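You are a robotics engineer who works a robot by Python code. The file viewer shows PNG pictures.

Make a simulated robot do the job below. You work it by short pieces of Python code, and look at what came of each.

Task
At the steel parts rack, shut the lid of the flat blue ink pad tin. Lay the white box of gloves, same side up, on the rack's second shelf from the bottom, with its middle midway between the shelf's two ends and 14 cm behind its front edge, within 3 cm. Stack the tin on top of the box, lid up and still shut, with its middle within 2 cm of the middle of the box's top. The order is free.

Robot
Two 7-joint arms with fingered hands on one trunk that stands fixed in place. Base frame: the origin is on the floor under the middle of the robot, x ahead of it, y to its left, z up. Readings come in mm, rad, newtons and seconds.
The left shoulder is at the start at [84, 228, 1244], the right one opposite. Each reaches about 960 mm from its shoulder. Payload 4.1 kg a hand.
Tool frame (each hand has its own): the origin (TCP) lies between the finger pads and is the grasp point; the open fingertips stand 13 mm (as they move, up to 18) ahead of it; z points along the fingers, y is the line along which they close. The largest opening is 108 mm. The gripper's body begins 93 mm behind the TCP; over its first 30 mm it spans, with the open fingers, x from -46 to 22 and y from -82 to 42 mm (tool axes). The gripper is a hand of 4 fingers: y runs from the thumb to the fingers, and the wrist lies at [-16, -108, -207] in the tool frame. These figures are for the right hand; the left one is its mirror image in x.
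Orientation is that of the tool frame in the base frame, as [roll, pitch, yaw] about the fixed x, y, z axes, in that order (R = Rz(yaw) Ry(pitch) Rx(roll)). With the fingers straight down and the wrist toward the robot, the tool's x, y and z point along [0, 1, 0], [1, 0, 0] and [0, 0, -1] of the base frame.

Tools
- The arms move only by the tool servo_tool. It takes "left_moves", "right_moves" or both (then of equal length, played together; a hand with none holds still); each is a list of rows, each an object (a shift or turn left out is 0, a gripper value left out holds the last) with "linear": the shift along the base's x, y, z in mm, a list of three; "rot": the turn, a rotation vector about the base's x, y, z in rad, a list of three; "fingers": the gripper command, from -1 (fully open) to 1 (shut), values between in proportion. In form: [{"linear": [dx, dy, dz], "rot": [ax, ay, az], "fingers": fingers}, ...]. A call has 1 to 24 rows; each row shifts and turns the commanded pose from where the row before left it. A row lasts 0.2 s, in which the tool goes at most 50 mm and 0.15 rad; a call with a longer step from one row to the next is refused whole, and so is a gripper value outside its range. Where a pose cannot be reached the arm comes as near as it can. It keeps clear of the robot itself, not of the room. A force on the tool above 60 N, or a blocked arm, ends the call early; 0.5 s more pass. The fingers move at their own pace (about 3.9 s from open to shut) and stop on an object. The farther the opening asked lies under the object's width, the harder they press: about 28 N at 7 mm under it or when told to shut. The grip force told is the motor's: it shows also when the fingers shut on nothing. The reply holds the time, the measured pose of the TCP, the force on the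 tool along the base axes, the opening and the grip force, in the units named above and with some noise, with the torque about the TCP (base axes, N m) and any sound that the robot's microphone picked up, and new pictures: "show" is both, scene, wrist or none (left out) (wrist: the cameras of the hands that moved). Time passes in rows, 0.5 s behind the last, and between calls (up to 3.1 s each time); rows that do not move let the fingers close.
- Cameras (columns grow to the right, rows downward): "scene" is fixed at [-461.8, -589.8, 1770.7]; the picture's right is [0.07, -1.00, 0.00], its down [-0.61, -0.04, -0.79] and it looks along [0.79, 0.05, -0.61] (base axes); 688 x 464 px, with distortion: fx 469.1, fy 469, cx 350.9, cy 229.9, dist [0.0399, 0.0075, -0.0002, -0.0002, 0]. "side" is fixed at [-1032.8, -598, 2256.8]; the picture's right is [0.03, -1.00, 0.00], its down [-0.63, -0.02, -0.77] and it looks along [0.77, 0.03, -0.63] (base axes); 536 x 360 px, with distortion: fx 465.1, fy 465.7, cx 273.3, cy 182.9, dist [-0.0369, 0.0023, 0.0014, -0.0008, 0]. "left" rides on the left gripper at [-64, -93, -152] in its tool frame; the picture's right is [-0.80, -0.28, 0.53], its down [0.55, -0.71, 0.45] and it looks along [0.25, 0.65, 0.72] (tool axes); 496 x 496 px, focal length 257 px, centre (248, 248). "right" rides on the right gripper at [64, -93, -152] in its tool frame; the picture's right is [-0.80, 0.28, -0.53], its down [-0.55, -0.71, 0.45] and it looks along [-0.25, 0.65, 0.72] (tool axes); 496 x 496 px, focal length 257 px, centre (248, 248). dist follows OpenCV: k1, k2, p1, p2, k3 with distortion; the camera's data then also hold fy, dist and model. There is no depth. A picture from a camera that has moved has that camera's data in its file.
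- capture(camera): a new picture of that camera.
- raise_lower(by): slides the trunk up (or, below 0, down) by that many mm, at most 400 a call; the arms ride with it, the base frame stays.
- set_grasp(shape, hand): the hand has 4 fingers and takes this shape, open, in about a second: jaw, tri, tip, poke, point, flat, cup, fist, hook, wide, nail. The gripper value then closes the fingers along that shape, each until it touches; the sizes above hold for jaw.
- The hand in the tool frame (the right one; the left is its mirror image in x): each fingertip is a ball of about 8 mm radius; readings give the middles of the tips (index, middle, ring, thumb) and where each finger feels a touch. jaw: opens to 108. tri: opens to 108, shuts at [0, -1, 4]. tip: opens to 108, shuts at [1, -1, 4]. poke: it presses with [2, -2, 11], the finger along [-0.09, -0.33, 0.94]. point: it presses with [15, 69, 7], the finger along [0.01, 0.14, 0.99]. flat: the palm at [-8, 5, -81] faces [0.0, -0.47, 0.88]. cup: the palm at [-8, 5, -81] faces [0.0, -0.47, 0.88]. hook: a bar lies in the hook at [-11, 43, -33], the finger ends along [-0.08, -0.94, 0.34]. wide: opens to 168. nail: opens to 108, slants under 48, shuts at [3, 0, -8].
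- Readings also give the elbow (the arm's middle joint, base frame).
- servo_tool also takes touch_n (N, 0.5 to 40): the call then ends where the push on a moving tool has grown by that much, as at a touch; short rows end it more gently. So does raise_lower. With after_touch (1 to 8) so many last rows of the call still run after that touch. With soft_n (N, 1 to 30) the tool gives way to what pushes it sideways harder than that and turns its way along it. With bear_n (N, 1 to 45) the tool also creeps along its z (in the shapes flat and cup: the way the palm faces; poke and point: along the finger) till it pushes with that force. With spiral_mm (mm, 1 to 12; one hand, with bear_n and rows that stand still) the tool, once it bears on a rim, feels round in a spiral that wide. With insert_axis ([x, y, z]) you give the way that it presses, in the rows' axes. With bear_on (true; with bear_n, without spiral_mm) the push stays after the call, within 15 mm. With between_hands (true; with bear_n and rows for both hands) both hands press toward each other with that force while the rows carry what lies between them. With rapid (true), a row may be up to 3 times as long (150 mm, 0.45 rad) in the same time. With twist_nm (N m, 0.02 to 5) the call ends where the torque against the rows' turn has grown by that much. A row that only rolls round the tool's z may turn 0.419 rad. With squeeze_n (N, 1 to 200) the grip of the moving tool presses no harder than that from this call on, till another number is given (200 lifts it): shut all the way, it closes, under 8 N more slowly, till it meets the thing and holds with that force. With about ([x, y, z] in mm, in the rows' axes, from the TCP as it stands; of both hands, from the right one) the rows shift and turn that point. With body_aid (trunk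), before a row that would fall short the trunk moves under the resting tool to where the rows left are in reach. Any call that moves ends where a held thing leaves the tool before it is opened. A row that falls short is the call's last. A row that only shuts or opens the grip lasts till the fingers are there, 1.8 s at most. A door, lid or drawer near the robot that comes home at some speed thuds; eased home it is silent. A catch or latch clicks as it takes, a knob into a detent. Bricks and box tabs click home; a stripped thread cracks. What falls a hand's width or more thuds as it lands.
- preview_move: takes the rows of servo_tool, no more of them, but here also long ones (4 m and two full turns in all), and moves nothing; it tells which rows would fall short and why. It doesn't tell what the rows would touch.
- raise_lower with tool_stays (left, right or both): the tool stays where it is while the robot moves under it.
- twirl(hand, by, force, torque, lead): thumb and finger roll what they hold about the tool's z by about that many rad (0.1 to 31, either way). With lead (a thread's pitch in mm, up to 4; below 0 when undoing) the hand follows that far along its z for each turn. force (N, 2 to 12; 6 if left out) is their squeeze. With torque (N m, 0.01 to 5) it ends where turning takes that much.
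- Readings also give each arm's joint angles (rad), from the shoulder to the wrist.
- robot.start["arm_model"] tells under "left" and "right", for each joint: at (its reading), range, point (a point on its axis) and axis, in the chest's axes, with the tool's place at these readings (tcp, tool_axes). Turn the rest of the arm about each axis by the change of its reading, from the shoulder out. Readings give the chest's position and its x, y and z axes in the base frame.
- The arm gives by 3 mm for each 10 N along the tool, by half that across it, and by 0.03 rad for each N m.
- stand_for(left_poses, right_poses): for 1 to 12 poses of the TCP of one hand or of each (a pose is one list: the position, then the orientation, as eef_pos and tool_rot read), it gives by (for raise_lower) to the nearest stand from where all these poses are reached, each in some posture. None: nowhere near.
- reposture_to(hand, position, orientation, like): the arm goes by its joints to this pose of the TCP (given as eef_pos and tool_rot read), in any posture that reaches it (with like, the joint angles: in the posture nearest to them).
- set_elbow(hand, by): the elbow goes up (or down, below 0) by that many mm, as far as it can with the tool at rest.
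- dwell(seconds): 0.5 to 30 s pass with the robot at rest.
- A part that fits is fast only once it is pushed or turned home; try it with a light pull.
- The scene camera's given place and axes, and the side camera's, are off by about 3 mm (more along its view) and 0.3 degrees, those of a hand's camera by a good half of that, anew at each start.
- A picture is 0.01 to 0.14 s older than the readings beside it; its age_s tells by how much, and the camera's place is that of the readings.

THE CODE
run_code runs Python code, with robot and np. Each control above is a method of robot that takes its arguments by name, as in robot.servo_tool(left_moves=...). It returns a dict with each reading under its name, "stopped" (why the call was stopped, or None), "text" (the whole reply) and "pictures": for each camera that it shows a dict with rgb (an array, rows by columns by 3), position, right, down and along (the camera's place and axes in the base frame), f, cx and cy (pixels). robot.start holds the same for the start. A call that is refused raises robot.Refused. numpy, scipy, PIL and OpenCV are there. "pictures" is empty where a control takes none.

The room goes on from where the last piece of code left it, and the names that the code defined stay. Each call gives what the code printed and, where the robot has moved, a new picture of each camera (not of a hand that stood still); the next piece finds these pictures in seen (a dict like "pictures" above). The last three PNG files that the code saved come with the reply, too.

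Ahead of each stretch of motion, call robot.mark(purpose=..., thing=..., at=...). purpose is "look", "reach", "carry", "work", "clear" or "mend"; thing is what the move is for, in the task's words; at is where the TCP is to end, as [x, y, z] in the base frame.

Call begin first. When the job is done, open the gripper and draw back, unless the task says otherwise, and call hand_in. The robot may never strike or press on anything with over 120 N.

Request:
begin()

```text
The code runs in /workdir/runs/start0.
time: 0.0
left_eef_pos: [558.6, -69.2, 1427.9]
left_tool_rot: [3.142, 0.001, 1.573]
left_contact_force: [-0.3, 0.7, 0.2]
left_wrist_torque: [0.01, -0.01, 0.0]
left_grip_width: 107.5
left_gripper_force: 0.1
left_shape: jaw
left_fingertips: [[-9.4, 61.1, 4.3], [10.0, 60.9, 4.3], [27.6, 62.1, 0.1], [7.3, -60.9, 2.2]]
left_joint angles: [2.435, 0.654, -1.562, 1.136, -1.271, 1.545, -2.154]
left_elbow: [324.3, 243.2, 1545.6]
right_eef_pos: [275.9, -308.4, 1362.5]
right_tool_rot: [-3.141, -0.001, 1.571]
right_contact_force: [-0.2, 0.5, 0.2]
right_wrist_torque: [-0.01, 0.04, -0.01]
right_grip_width: 107.7
right_gripper_force: 0.0
right_shape: jaw
right_fingertips: [[8.5, 60.8, 3.2], [-9.8, 62.6, 3.8], [-28.1, 62.0, 0.8], [-6.3, -60.8, 2.4]]
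right_joint angles: [1.632, 1.801, -0.356, 2.107, -1.066, 1.95, -2.204]
right_elbow: [129.4, -591.0, 1375.2]
trunk travel left (down, up): [-714.0, 226.0]
chest position: [4.1, -2.1, 1208.3]
chest axes: [[1.0, 0.0002, -0.0027], [-0.0002, 1.0, 0.0018], [0.0027, -0.0018, 1.0]]
at 0 s; pictures: scene, right, left, side
```

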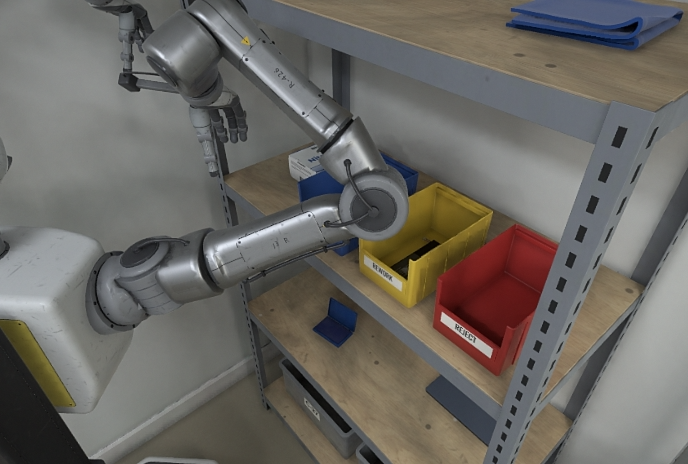

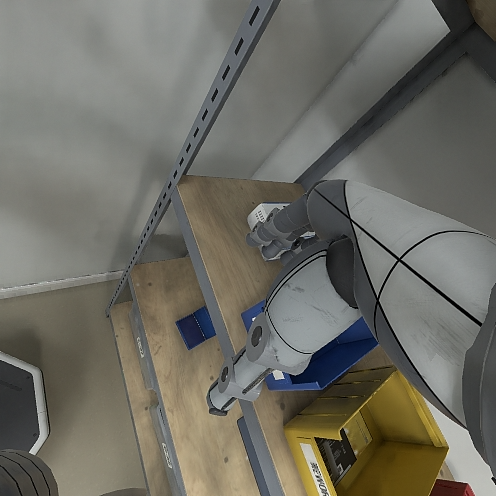

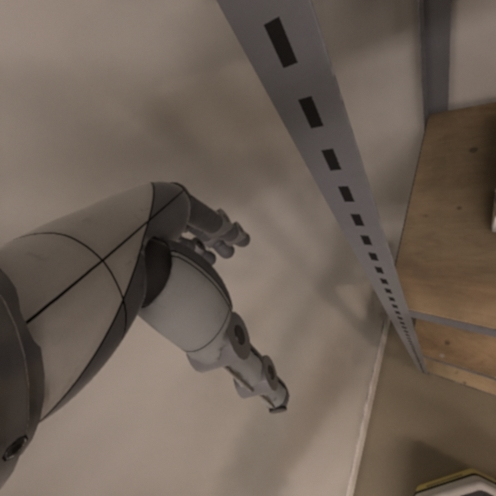

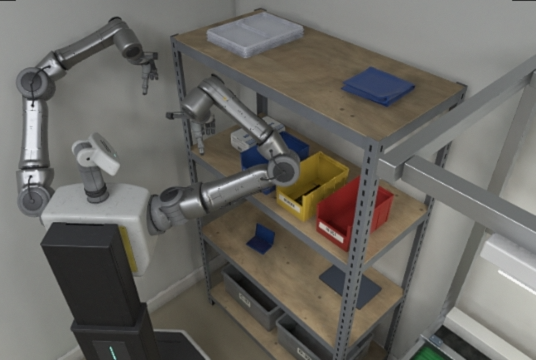

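```python
import numpy as np, cv2, os
from PIL import Image
print(robot.start.keys())
P=robot.start['pictures']
for k,v in P.items():
    print(k,{a:(b if a!='rgb' else b.shape) for a,b in v.items()})
print(robot.start['arm_model'])
def save(img,name,s=2,box=None):
    if box is not None:
        img=img[box[1]:box[3],box[0]:box[2]]
    im=cv2.resize(img,None,fx=s,fy=s,interpolation=cv2.INTER_CUBIC)
    Image.fromarray(im).save(name)
save(P['scene']['rgb'],'scene.png',2)
save(P['side']['rgb'],'side.png',3)
save(P['right']['rgb'],'right.png',2.5)
print(os.getcwd(), os.listdir('.'))
```

```text
dict_keys(['stopped', 'text', 'time', 'left_eef_pos', 'left_tool_rot', 'left_contact_force', 'left_wrist_torque', 'left_grip_width', 'left_gripper_force', 'left_shape', 'left_fingertips', 'left_joint angles', 'left_elbow', 'right_eef_pos', 'right_tool_rot', 'right_contact_force', 'right_wrist_torque', 'right_grip_width', 'right_gripper_force', 'right_shape', 'right_fingertips', 'right_joint angles', 'right_elbow', 'trunk travel left (down, up)', 'chest position', 'chest axes', 'pictures', 'arm_model'])
scene {'position': array([-461.8, -589.8, 1770.7]), 'right': array([ 0.0667, -0.9978,  0.    ]), 'down': array([-0.6118, -0.0409, -0.7899]), 'along': array([ 0.7882,  0.0527, -0.6132]), 'f': 469.1, 'cx': 350.9, 'cy': 229.9, 'fy': 469.0, 'dist': array([ 0.0399,  0.0075, -0.0002, -0.0002,  0.    ]), 'model': 'radial', 'age_s': 0.027, 'rgb': (464, 688, 3)}
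right {'position': array([ 183. , -243.4, 1513.6]), 'right': array([ 0.2853, -0.798 ,  0.5309]), 'down': array([-0.7053, -0.5499, -0.4475]), 'along': array([ 0.649 , -0.2469, -0.7197]), 'f': 256.9, 'cx': 248.0, 'cy': 248.0, 'age_s': 0.035, 'rgb': (496, 496, 3)}
left {'position': array([ 466.9, -134.4, 1580.1]), 'right': array([-0.2817, -0.7979, -0.533 ]), 'down': array([-0.7068,  0.5482, -0.4471]), 'along': array([ 0.6489,  0.2507, -0.7184]), 'f': 256.9, 'cx': 248.0, 'cy': 248.0, 'age_s': 0.031, 'rgb': (496, 496, 3)}
side {'position': array([-1032.8,  -598. ,  2256.8]), 'right': array([ 0.0342, -0.9994,  0.    ]), 'down': array([-0.6332, -0.0216, -0.7737]), 'along': array([ 0.7733,  0.0264, -0.6335]), 'f': 465.1, 'cx': 273.3, 'cy': 182.9, 'fy': 465.7, 'dist': array([-0.0369,  0.0023,  0.0014, -0.0008,  0.    ]), 'model': 'radial', 'age_s': 0.039, 'rgb': (360, 536, 3)}
{'left': {'at': [2.43439, 0.65502, -1.56242, 1.13569, -1.27025, 1.54444, -2.15391], 'range': [[-1.15192, 2.96706], [-0.40143, 2.56563], [-2.56563, 2.56563], [0.03491, 2.51327], [-2.86234, 2.86234], [-2.00713, 2.00713], [-3.00197, 3.00197]], 'point': [[66.7, 167.8, 0.2], [80.7, 230.2, 36.7], [150.5, 244.3, 126.9], [320.1, 246.5, 336.7], [382.6, 175.0, 392.8], [441.4, -48.1, 430.7], [474.8, -48.2, 387.0]], 'axis': [[0.0008, -0.9559, -0.2938], [-0.7619, -0.1909, 0.6189], [-0.607, -0.1229, -0.7851], [0.7638, 0.1827, -0.6191], [-0.4549, 0.8328, -0.3155], [0.6635, 0.5532, 0.5037], [-0.6058, 0.0022, 0.7956]], 'slides': [False, False, False, False, False, False, False], 'tcp': [550.7, -64.9, 224.4], 'tool_axes': [[-0.0012, 1.0, -0.0037], [1.0, 0.0012, 0.0049], [0.005, -0.0037, -1.0]]}, 'right': {'at': [1.63118, 1.80118, -0.3557, 2.10661, -1.0657, 1.95006, -2.20435], 'range': [[-1.15192, 2.96706], [-0.40143, 2.56563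], [-2.56563, 2.56563], [0.03491, 2.51327], [-2.86234, 2.86234], [-2.00713, 2.00713], [-3.00197, 3.00197]], 'point': [[66.7, -163.5, 0.8], [88.3, -230.2, 23.0], [96.2, -339.5, 57.5], [123.7, -584.7, 166.7], [152.6, -526.4, 255.7], [158.4, -319.5, 364.4], [191.7, -319.5, 320.6]], 'axis': [[-0.0008, -0.9548, 0.2972], [0.0629, -0.2967, -0.9529], [0.0687, -0.9512, 0.3007], [-0.9552, 0.0243, 0.2948], [0.2124, 0.75, 0.6264], [-0.6424, 0.5902, -0.4888], [0.6054, -0.0002, -0.7959]], 'slides': [False, False, False, False, False, False, False], 'tcp': [267.6, -303.5, 157.9], 'tool_axes': [[-0.0016, 1.0, -0.0015], [1.0, 0.0016, 0.0045], [0.0045, -0.0015, -1.0]]}}
/workdir/runs/start0 ['now.json', '.link', '.new', '.mark', 'scene.png', '.shown', 'printed.txt', 'pics', 'side.png', 'right.png']
at 0 s; pictures: scene.png, side.png, right.png
```

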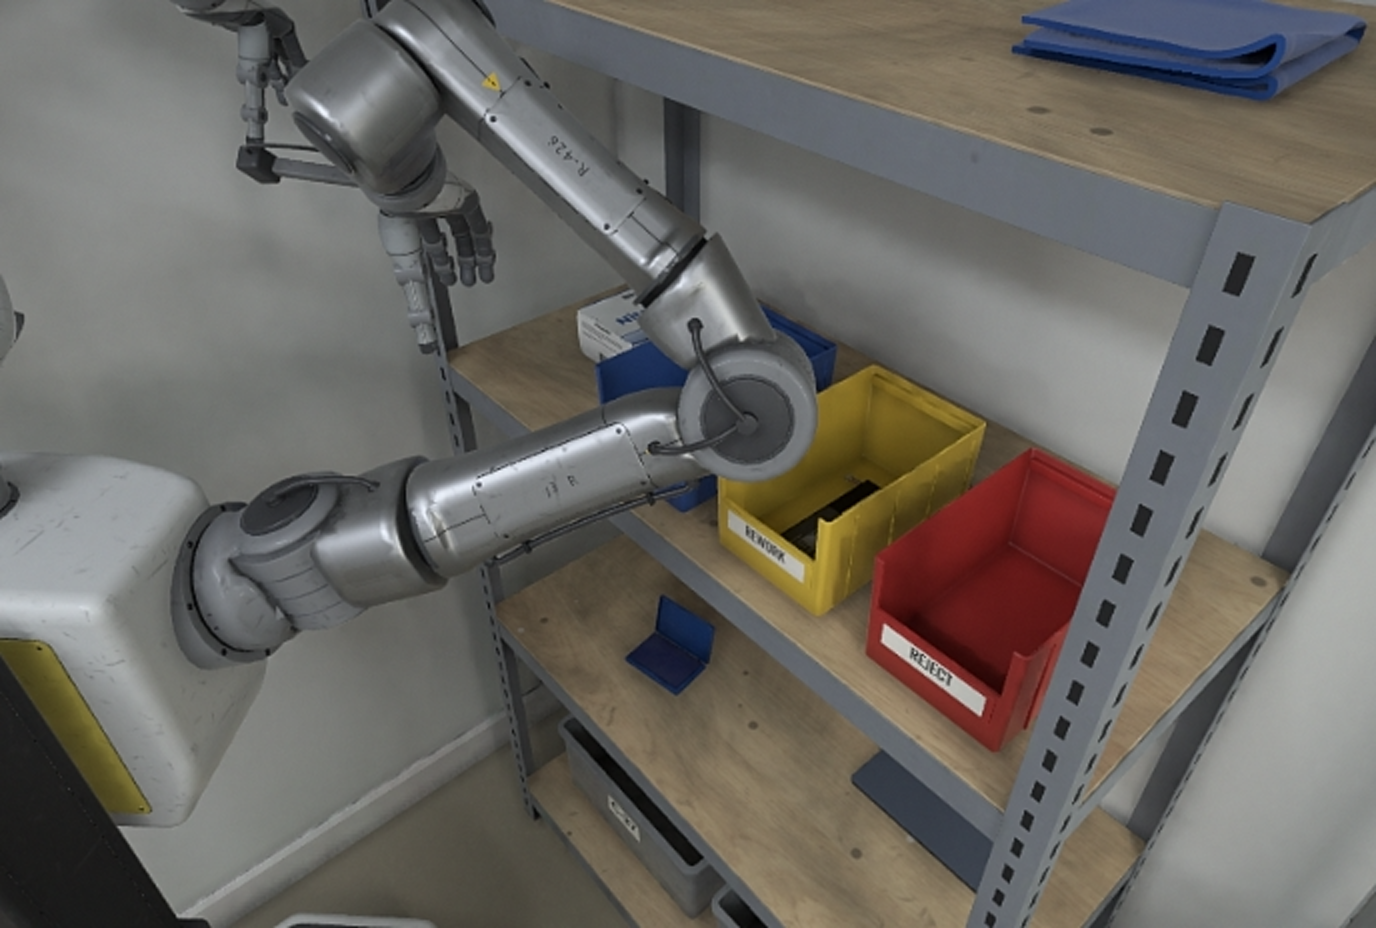

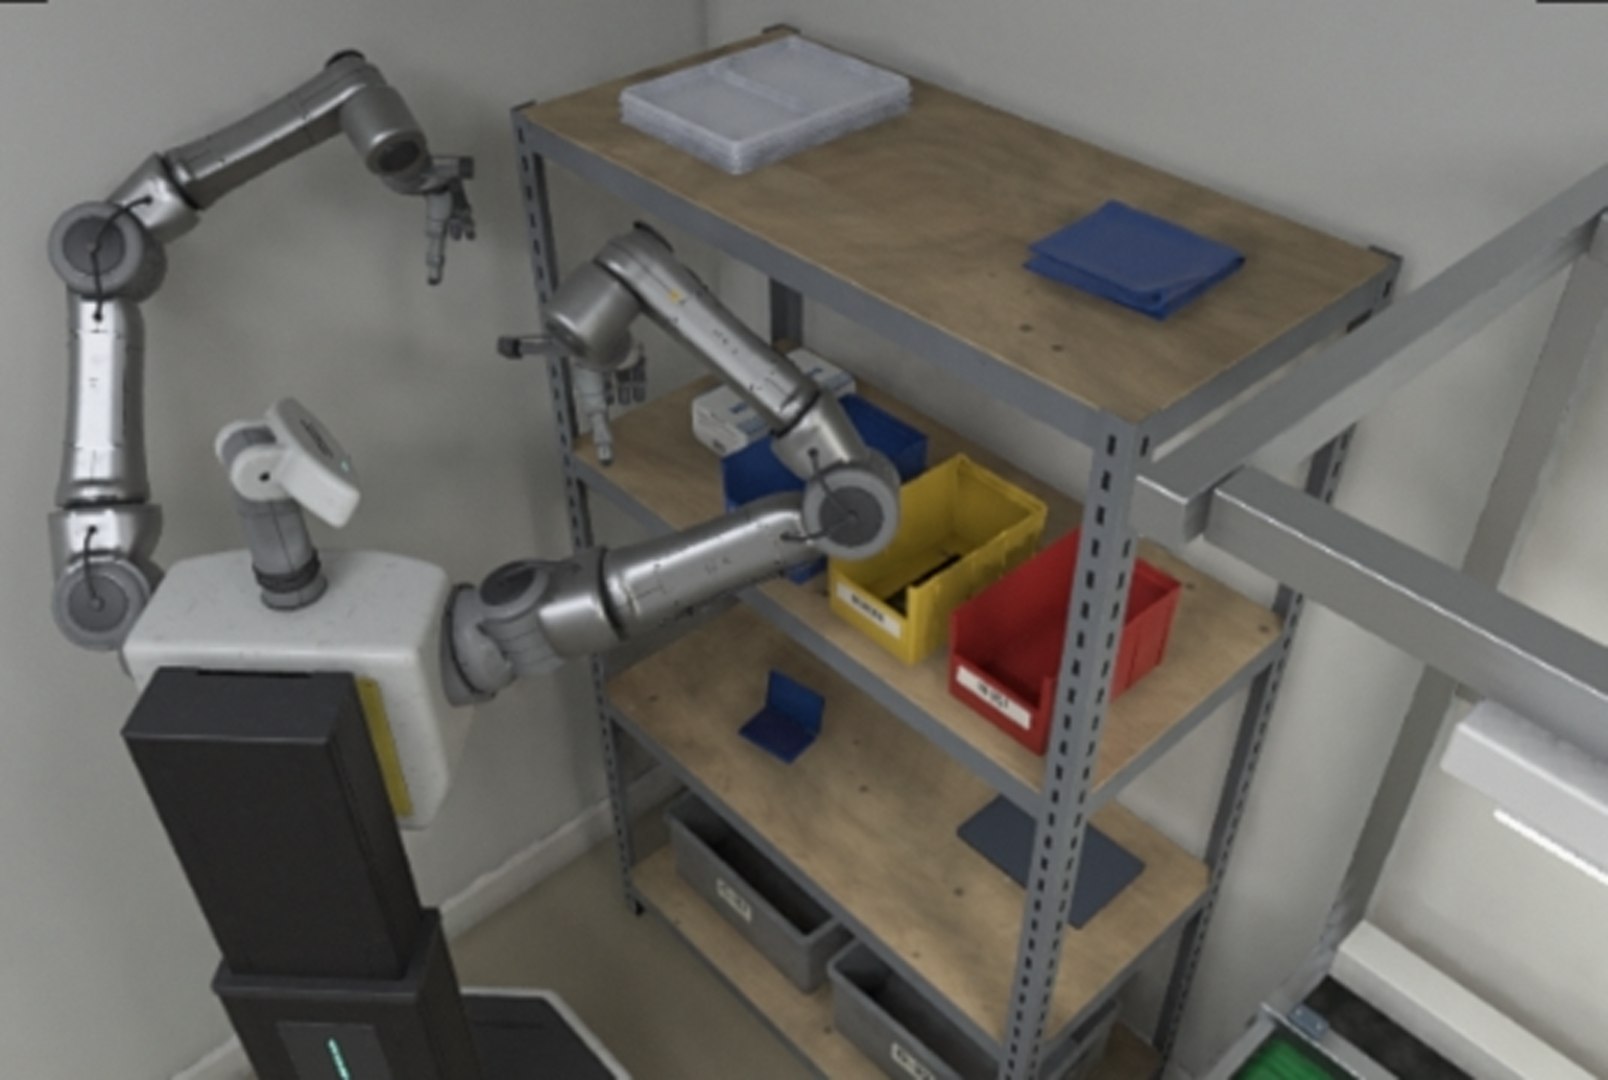

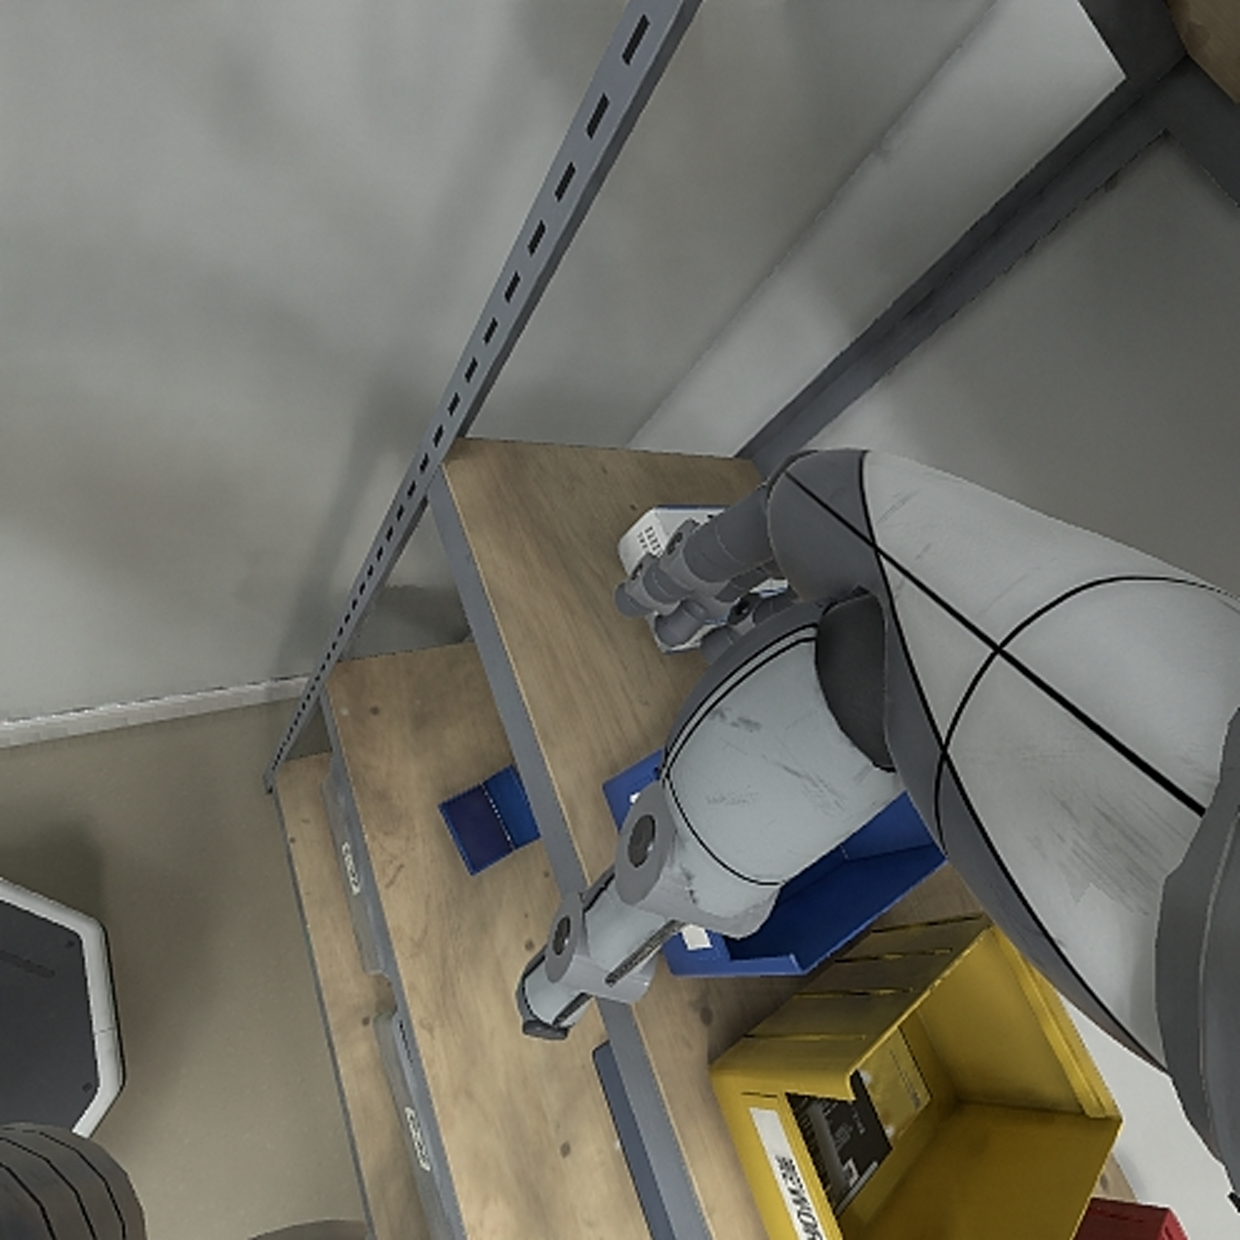

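```python
from scipy.spatial.transform import Rotation as Rot
from scipy.optimize import least_squares
np.set_printoptions(precision=3,suppress=True)
def camK(c):
    K=np.array([[c['f'],0,c['cx']],[0,c.get('fy',c['f']),c['cy']],[0,0,1.]])
    d=np.array(c.get('dist',np.zeros(5)),float)
    R=np.array([c['right'],c['down'],c['along']],float)
    return K,d,R,np.array(c['position'],float)
def ray(c,uv):
    K,d,R,p=camK(c)
    n=cv2.undistortPoints(np.array([[uv]],float),K,d)[0,0]
    v=R.T@np.array([n[0],n[1],1]); return p,v/np.linalg.norm(v)
def proj(c,X):
    K,d,R,p=camK(c)
    X=np.atleast_2d(np.array(X,float))
    Y=(X-p)@R.T
    uv,_=cv2.projectPoints(Y.reshape(-1,1,3),np.zeros(3),np.zeros(3),K,d)
    return uv.reshape(-1,2)
def tri(obs):
    A=np.zeros((3,3));b=np.zeros(3)
    for c,uv in obs:
        p,v=ray(c,uv);M=np.eye(3)-np.outer(v,v);A+=M;b+=M@p
    X=np.linalg.solve(A,b)
    f=lambda X:np.concatenate([proj(c,X)[0]-np.array(uv) for c,uv in obs])
    r=least_squares(f,X)
    return r.x,r.fun
def onz(c,uv,z):
    p,v=ray(c,uv);return p+v*(z-p[2])/v[2]
def crop(img,box,s,name,step=10,gain=1.0):
    x0,y0,x1,y1=box
    im=cv2.resize(img[y0:y1,x0:x1],None,fx=s,fy=s,interpolation=cv2.INTER_CUBIC)
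    im=np.clip(im.astype(float)*gain,0,255).astype(np.uint8).copy()
    for x in range((x0//step+1)*step,x1,step):
        X=int((x-x0+0.5)*s); cv2.line(im,(X,0),(X,8),(255,255,0),1); cv2.putText(im,str(x),(X-12,22),0,0.4,(255,255,0),1)
    for y in range((y0//step+1)*step,y1,step):
        Y=int((y-y0+0.5)*s); cv2.line(im,(0,Y),(8,Y),(255,255,0),1); cv2.putText(im,str(y),(10,Y+4),0,0.4,(255,255,0),1)
    Image.fromarray(im).save(name)
def avg(cam,n=6):
    ims=[]
    for i in range(n):
        r=robot.capture(camera=cam); c=r['pictures'][cam]; ims.append(c['rgb'].astype(float))
    c=dict(c); c['rgb']=np.mean(ims,0).round().astype(np.uint8); return c
S0=avg('scene');D0=avg('side');R0=avg('right');L0=avg('left')
for c in (S0,D0,R0,L0): print(c['position'],c['along'])
crop(S0['rgb'],(300,285,380,360),12,'a.png')
crop(R0['rgb'],(160,290,240,365),12,'b.png')
crop(D0['rgb'],(235,210,295,265),16,'c.png')
```

```text
[-461.8 -589.8 1770.7] [ 0.788  0.053 -0.613]
[-1032.8  -598.   2256.8] [ 0.773  0.026 -0.633]
[ 183.  -243.4 1513.6] [ 0.649 -0.247 -0.72 ]
[ 466.9 -134.4 1580.1] [ 0.649  0.251 -0.718]
at 0 s; pictures: a.png, b.png, c.png
```

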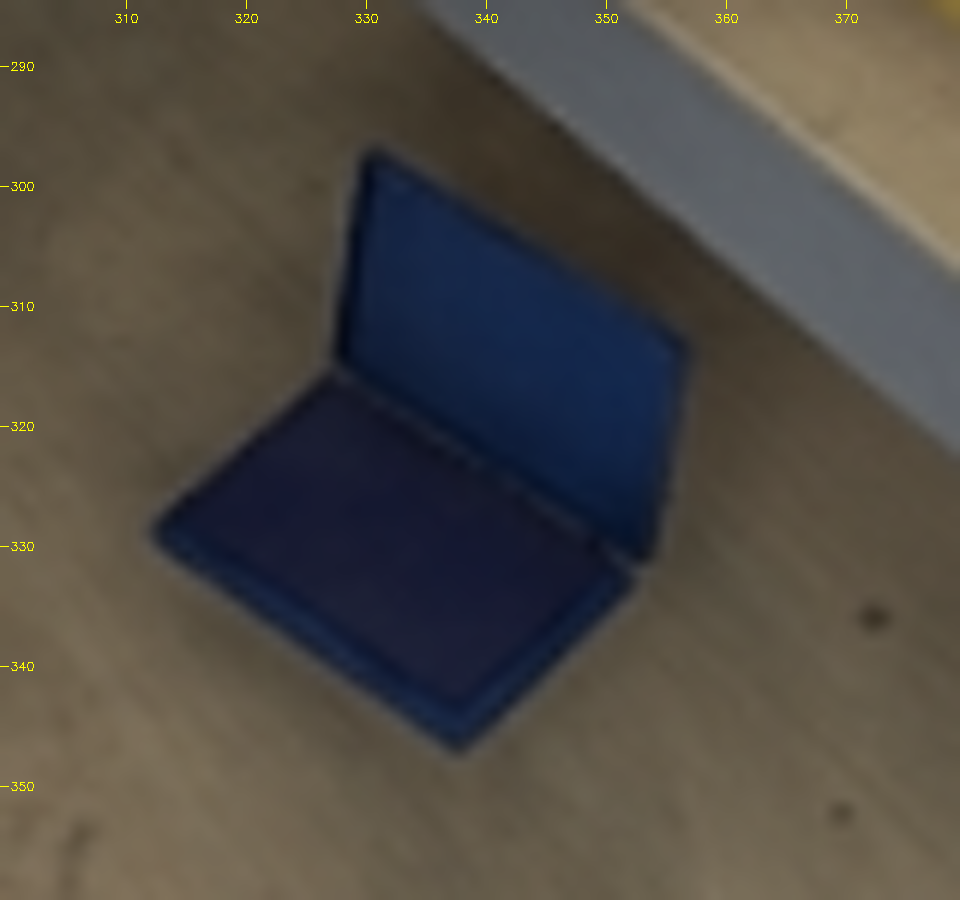

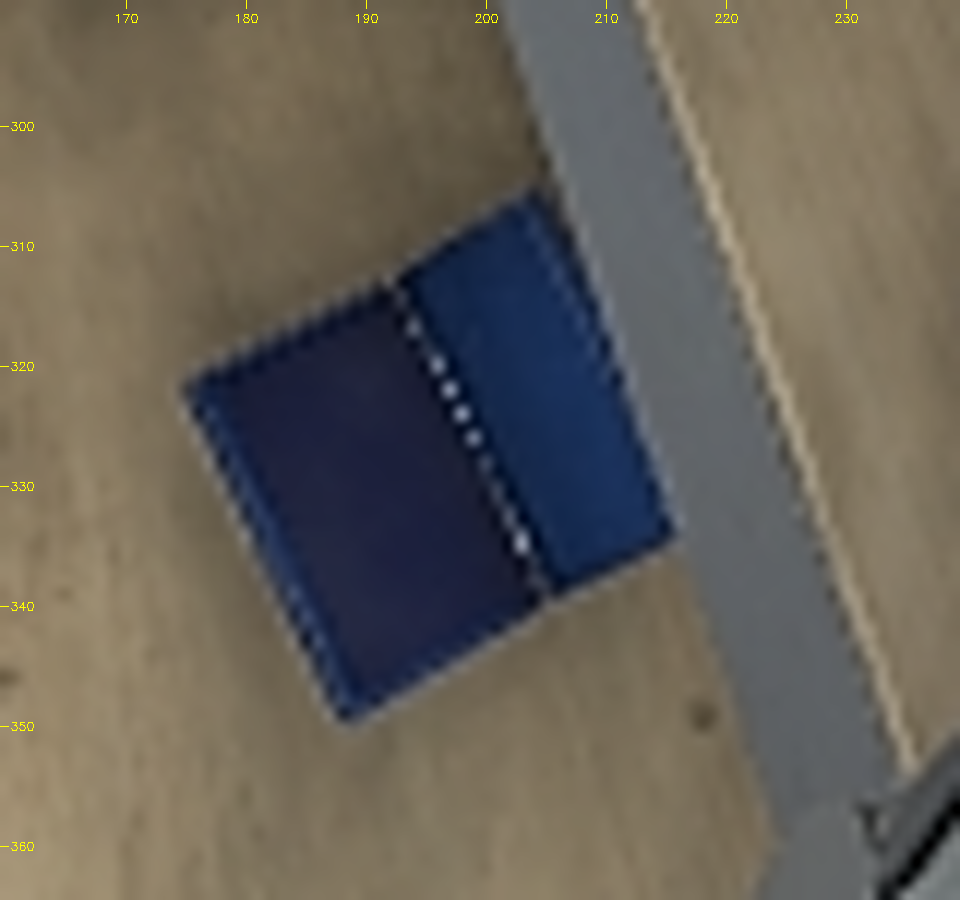

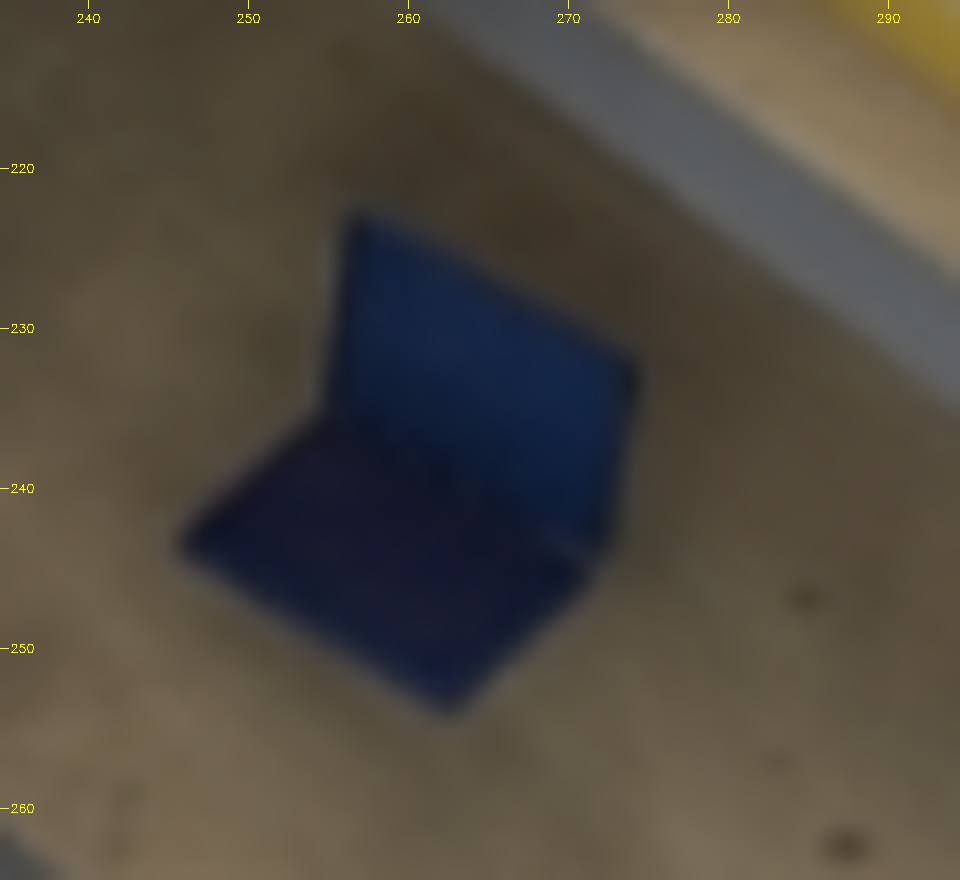

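```python
def T(name,*obs):
    X,f=tri(obs);print(name,X.round(1),f.round(1));return X
T('FL bottom',(S0,(312.3,330)),(R0,(174.5,322)))
T('FR bottom',(S0,(337.7,347.3)),(R0,(188,350)),(D0,(262.5,254.3)))
T('FR top',(S0,(337.7,343.7)),(R0,(189.7,349)))
T('hingeL',(S0,(327.5,315)),(R0,(192,313)))
T('hingeR',(S0,(352.7,332)),(R0,(205.3,339.7)))
T('lidTL',(S0,(330.3,296.7)),(R0,(203.7,305.5)),(D0,(256.5,222.3)))
T('knot',(S0,(372.3,336)),(R0,(218,349.3)),(D0,(284.8,247)))
save(S0['rgb'],'a.png',3,(200,130,688,464))
crop(R0['rgb'],(90,150,320,496),4,'b.png',20)
crop(L0['rgb'],(330,60,496,420),4,'c.png',20,1.4)
```

```text
FL bottom [ 513.2 -402.8  604. ] [ 0.3 -0.2 -0.5  0.1]
FR bottom [ 451.9 -491.   602.9] [ 0.9 -0.2 -0.3  0.1 -1.1  0. ]
FR top [ 451.8 -489.6  620.5] [ 0.4 -0.3 -0.5  0.1]
hingeL [ 570.8 -444.5  612.1] [ 0.1 -0.1 -0.1  0. ]
hingeR [ 508.5 -531.6  610.3] [ 0.3 -0.3 -0.5  0.1]
lidTL [ 586.7 -455.8  681. ] [ 0.7  0.   0.1  0.  -1.1 -0. ]
knot [ 504.  -595.5  600.9] [ 0.9 -0.1 -0.2  0.  -1.1 -0. ]
at 0 s; pictures: a.png, b.png, c.png
```

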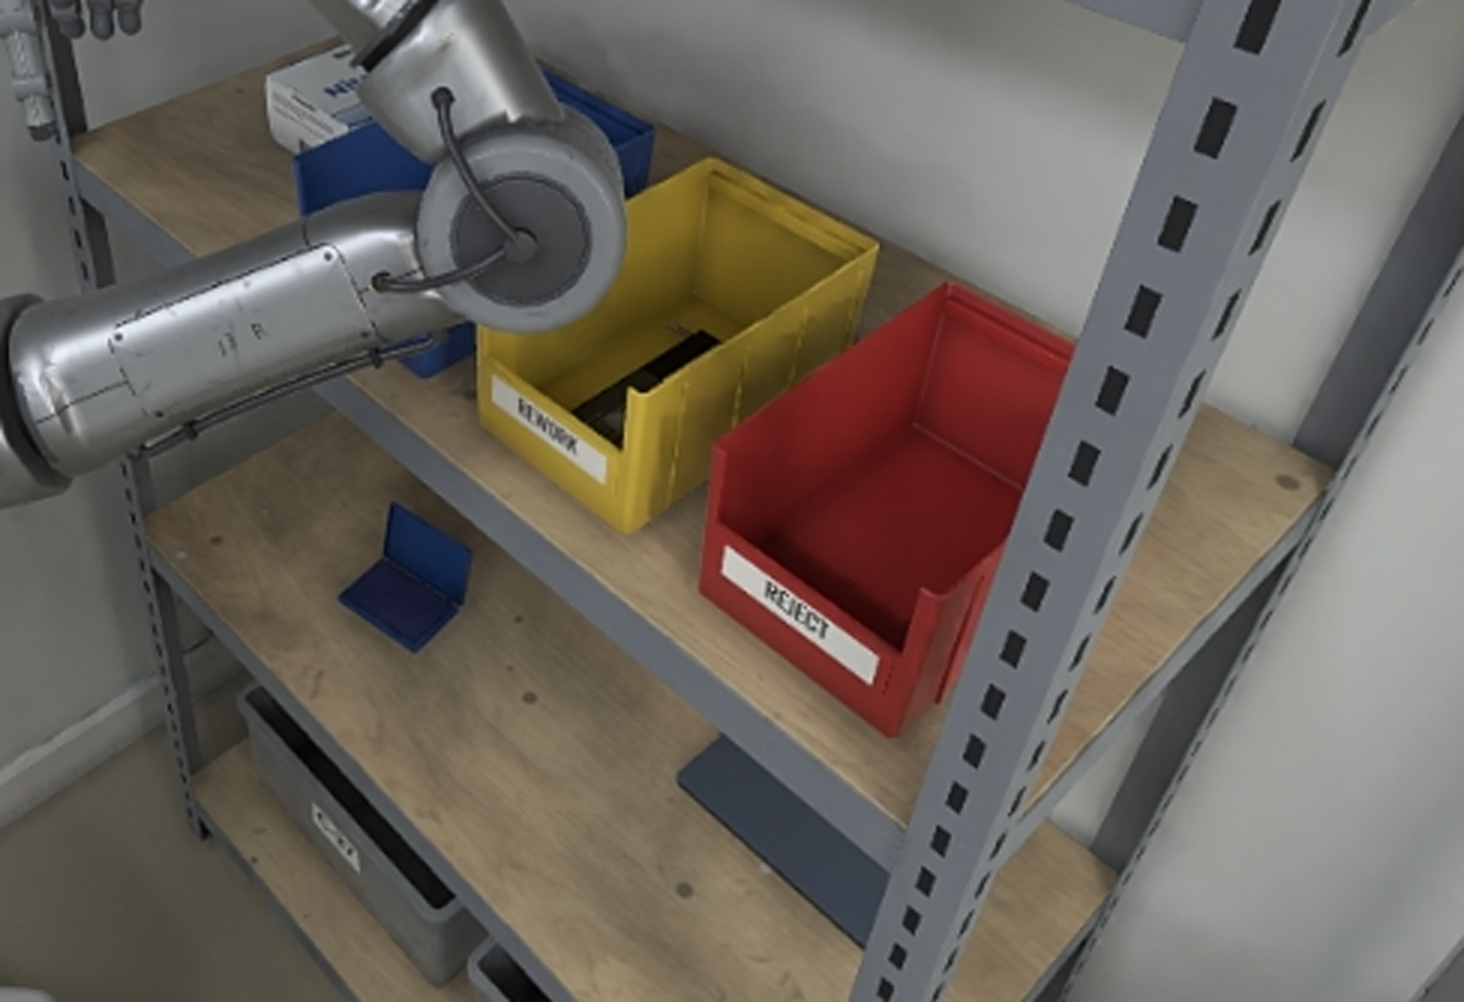

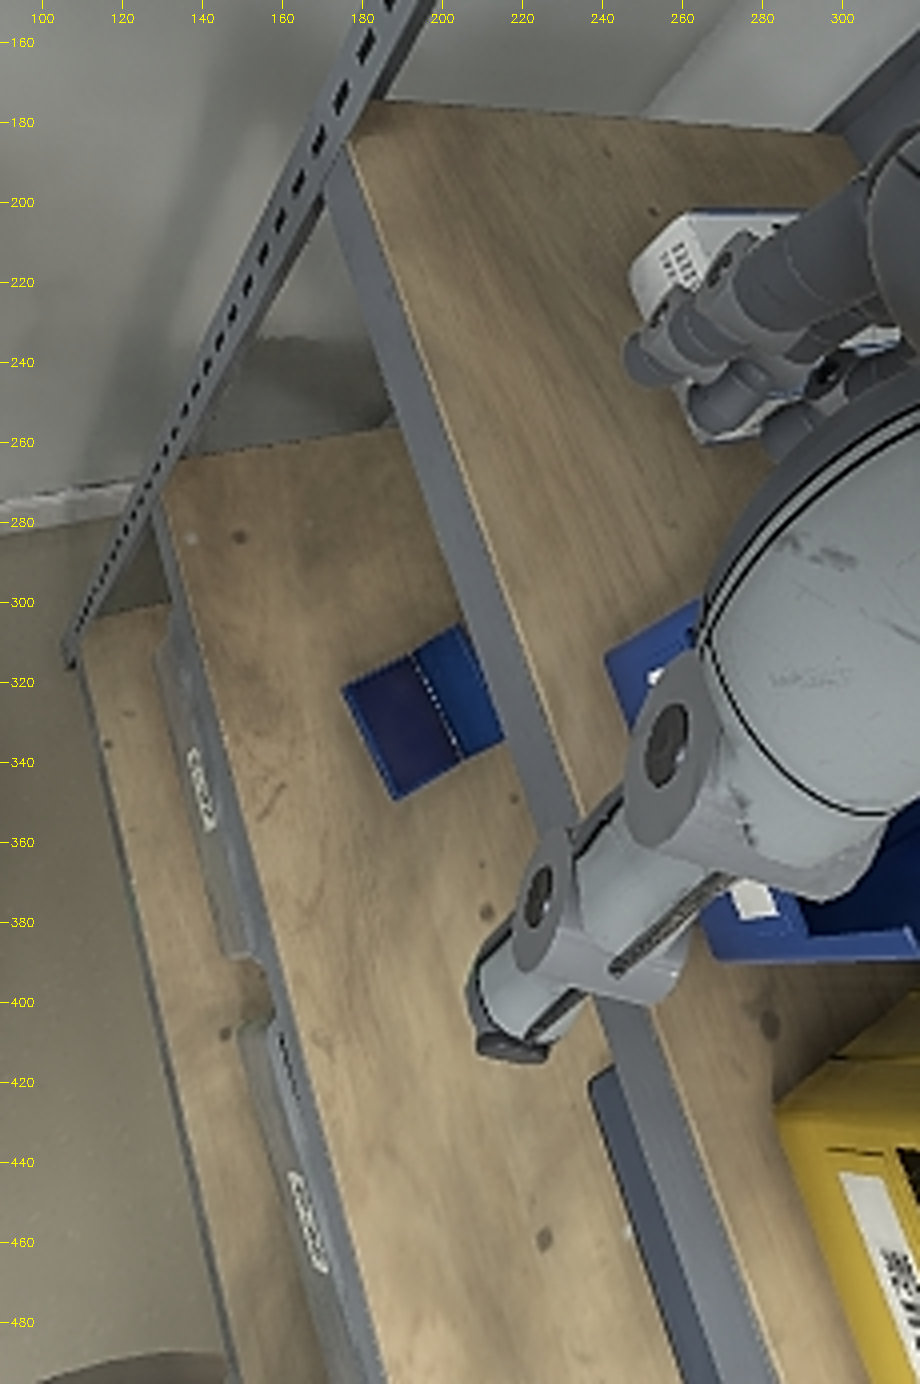

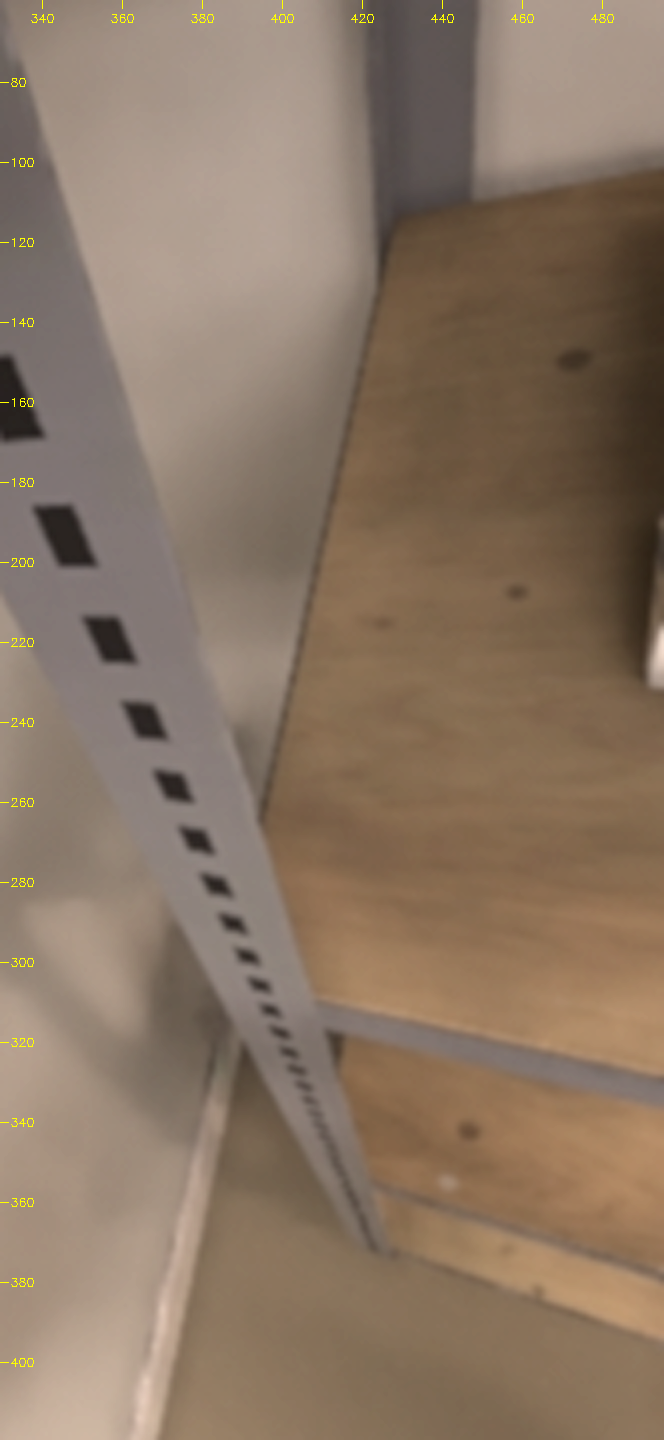

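```python
a=lambda x,y:(200+(x+.5)/3-.5,130+(y+.5)/3-.5)
b=lambda x,y:(90+(x+.5)/4-.5,150+(y+.5)/4-.5)
c_=lambda x,y:(330+(x+.5)/4-.5,60+(y+.5)/4-.5)
d_=lambda x,y:((x+.5)/3-.5,(y+.5)/3-.5)
T('k1',(S0,a(216,540)),(R0,b(239,537)),(L0,c_(469,1131)),(D0,d_(653,697)))
T('k2',(S0,a(529,698)),(R0,b(487,913)),(D0,d_(863,789)))
T('k3',(S0,a(684,889)),(R0,b(545,1239)),(D0,d_(958,891)))
T('s3 k',(S0,a(240,92)),(R0,b(654,212)),(L0,c_(517,592)))
T('s3 k2',(S0,a(470,395)),(R0,b(770,1024)))
T('s3 k3',(R0,b(606,152)),(L0,c_(382,622)))
T('s3 k4',(S0,a(1289,482)),(D0,d_(1265,628)))
T('s3 back left',(R0,b(842,135)),(L0,c_(398,217)))
print('shelf2 front edge')
for cam,p in [(S0,a(146,535)),(S0,a(540,990)),(R0,b(162,497)),(R0,b(386,1375)),(L0,c_(380,1183)),(L0,c_(660,1272)),(D0,d_(610,700)),(D0,d_(1000,1036))]: print(onz(cam,p,601))
print('shelf2 left edge')
for cam,p in [(S0,a(150,515)),(S0,a(330,413)),(R0,b(180,460)),(R0,b(398,429))]: print(onz(cam,p,601))
print('shelf2 right edge')
for cam,p in [(S0,a(1113,880)),(S0,a(1035,995)),(D0,d_(1207,880)),(D0,d_(1052,1038))]: print(onz(cam,p,601))
```

```text
k1 [ 595.1 -258.4  598.1] [ 1.3 -0.1  0.1 -0.7 -0.1  0.7 -0.9  0.2]
k2 [ 407.3 -609.5  599.7] [ 0.9 -0.2 -0.5  0.1 -1.  -0. ]
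k3 [ 217.8 -749.5  600.1] [ 1.  -0.4 -0.6  0.1 -0.9  0.2]
s3 k [ 682.7 -336.8 1122.4] [ 8.2 -1.4 -1.3 -6.1  0.9  4.2]
s3 k2 [ 296.3 -552.3 1098. ] [ 0.7 -0.8 -0.8  0.3]
s3 k3 [ 725.1 -309.1 1092.2] [ 0.5  0.1 -0.1  0.3]
s3 k4 [  262.3 -1107.5  1082.3] [ 0.1 -0.4 -0.1  0.7]
s3 back left [ 931.1 -473.1 1092. ] [ 0.4  0.  -0.1  0.2]
shelf2 front edge
[ 594.34  -175.892  601.   ]
[ 119.711 -622.421  601.   ]
[ 587.598 -185.6    601.   ]
[ 116.166 -658.496  601.   ]
[ 589.936 -187.329  601.   ]
[ 481.586 -294.938  601.   ]
[ 584.263 -193.226  601.   ]
[ -13.327 -799.694  601.   ]
shelf2 left edge
[ 624.522 -173.096  601.   ]
[ 807.056 -352.664  601.   ]
[ 626.275 -178.701  601.   ]
[ 778.653 -331.819  601.   ]
shelf2 right edge
[  253.651 -1121.314   601.   ]
[  146.586 -1027.071   601.   ]
[  248.93  -1118.128   601.   ]
[ -14.22  -868.087  601.   ]
at 0 s; pictures: none, as the robot has not moved
```

```python
th=np.radians(-45)
def setframe(t):
    global Q
    Q=Rot.from_euler('z',t).as_matrix()
setframe(th)
W=lambda p:np.array(p,float)@Q.T   # rack (a depth,b left,z) -> base
K_=lambda p:np.array(p,float)@Q
def rect(c,z,ar=(500,1050),br=(-700,400),s=1.2,grid=50,gain=1.):
    A=np.arange(ar[1],ar[0],-1/s);B=np.arange(br[1],br[0],-1/s)
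    bb,aa=np.meshgrid(B,A)
    X=W(np.stack([aa.ravel(),bb.ravel(),np.full(aa.size,z)],1))
    K,d,R,p=camK(c);Y=(X-p)@R.T
    x=Y[:,0]/Y[:,2];y=Y[:,1]/Y[:,2];r2=x*x+y*y
    k=1+d[0]*r2+d[1]*r2*r2
    xd=x*k+2*d[2]*x*y+d[3]*(r2+2*x*x);yd=y*k+d[2]*(r2+2*y*y)+2*d[3]*x*y
    u=(K[0,0]*xd+K[0,2]);v=(K[1,1]*yd+K[1,2]);u[Y[:,2]<=0]=-1e4
    im=cv2.remap(c['rgb'],u.reshape(aa.shape).astype(np.float32),v.reshape(aa.shape).astype(np.float32),cv2.INTER_CUBIC)
    im=np.clip(im*float(gain),0,255).astype(np.uint8)
    ov=im.copy()
    for g in range(int(np.ceil(ar[0]/grid)*grid),int(ar[1]),grid):
        y=int((ar[1]-g)*s);cv2.line(ov,(0,y),(im.shape[1],y),(0,255,255),1)
    for g in range(int(np.ceil(br[0]/grid)*grid),int(br[1]),grid):
        x=int((br[1]-g)*s);cv2.line(ov,(x,0),(x,im.shape[0]),(0,255,255),1)
    im=cv2.addWeighted(im,.75,ov,.25,0)
    for g in range(int(np.ceil(ar[0]/grid)*grid),int(ar[1]),grid):
        cv2.putText(im,str(g),(2,int((ar[1]-g)*s)-2),0,.4,(255,255,0),1)
    for g in range(int(np.ceil(br[0]/grid)*grid),int(br[1]),grid):
        cv2.putText(im,str(g),(int((br[1]-g)*s)+2,12),0,.4,(255,255,0),1)
    return im
def sv(im,n): Image.fromarray(im).save(n)
sv(np.vstack([rect(S0,600),rect(D0,600)]),'a.png')
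sv(np.vstack([rect(R0,600),rect(R0,1093)]),'b.png')
sv(np.vstack([rect(S0,1093),rect(D0,1093)]),'c.png')
```

```text
at 0 s; pictures: a.png, b.png, c.png
```

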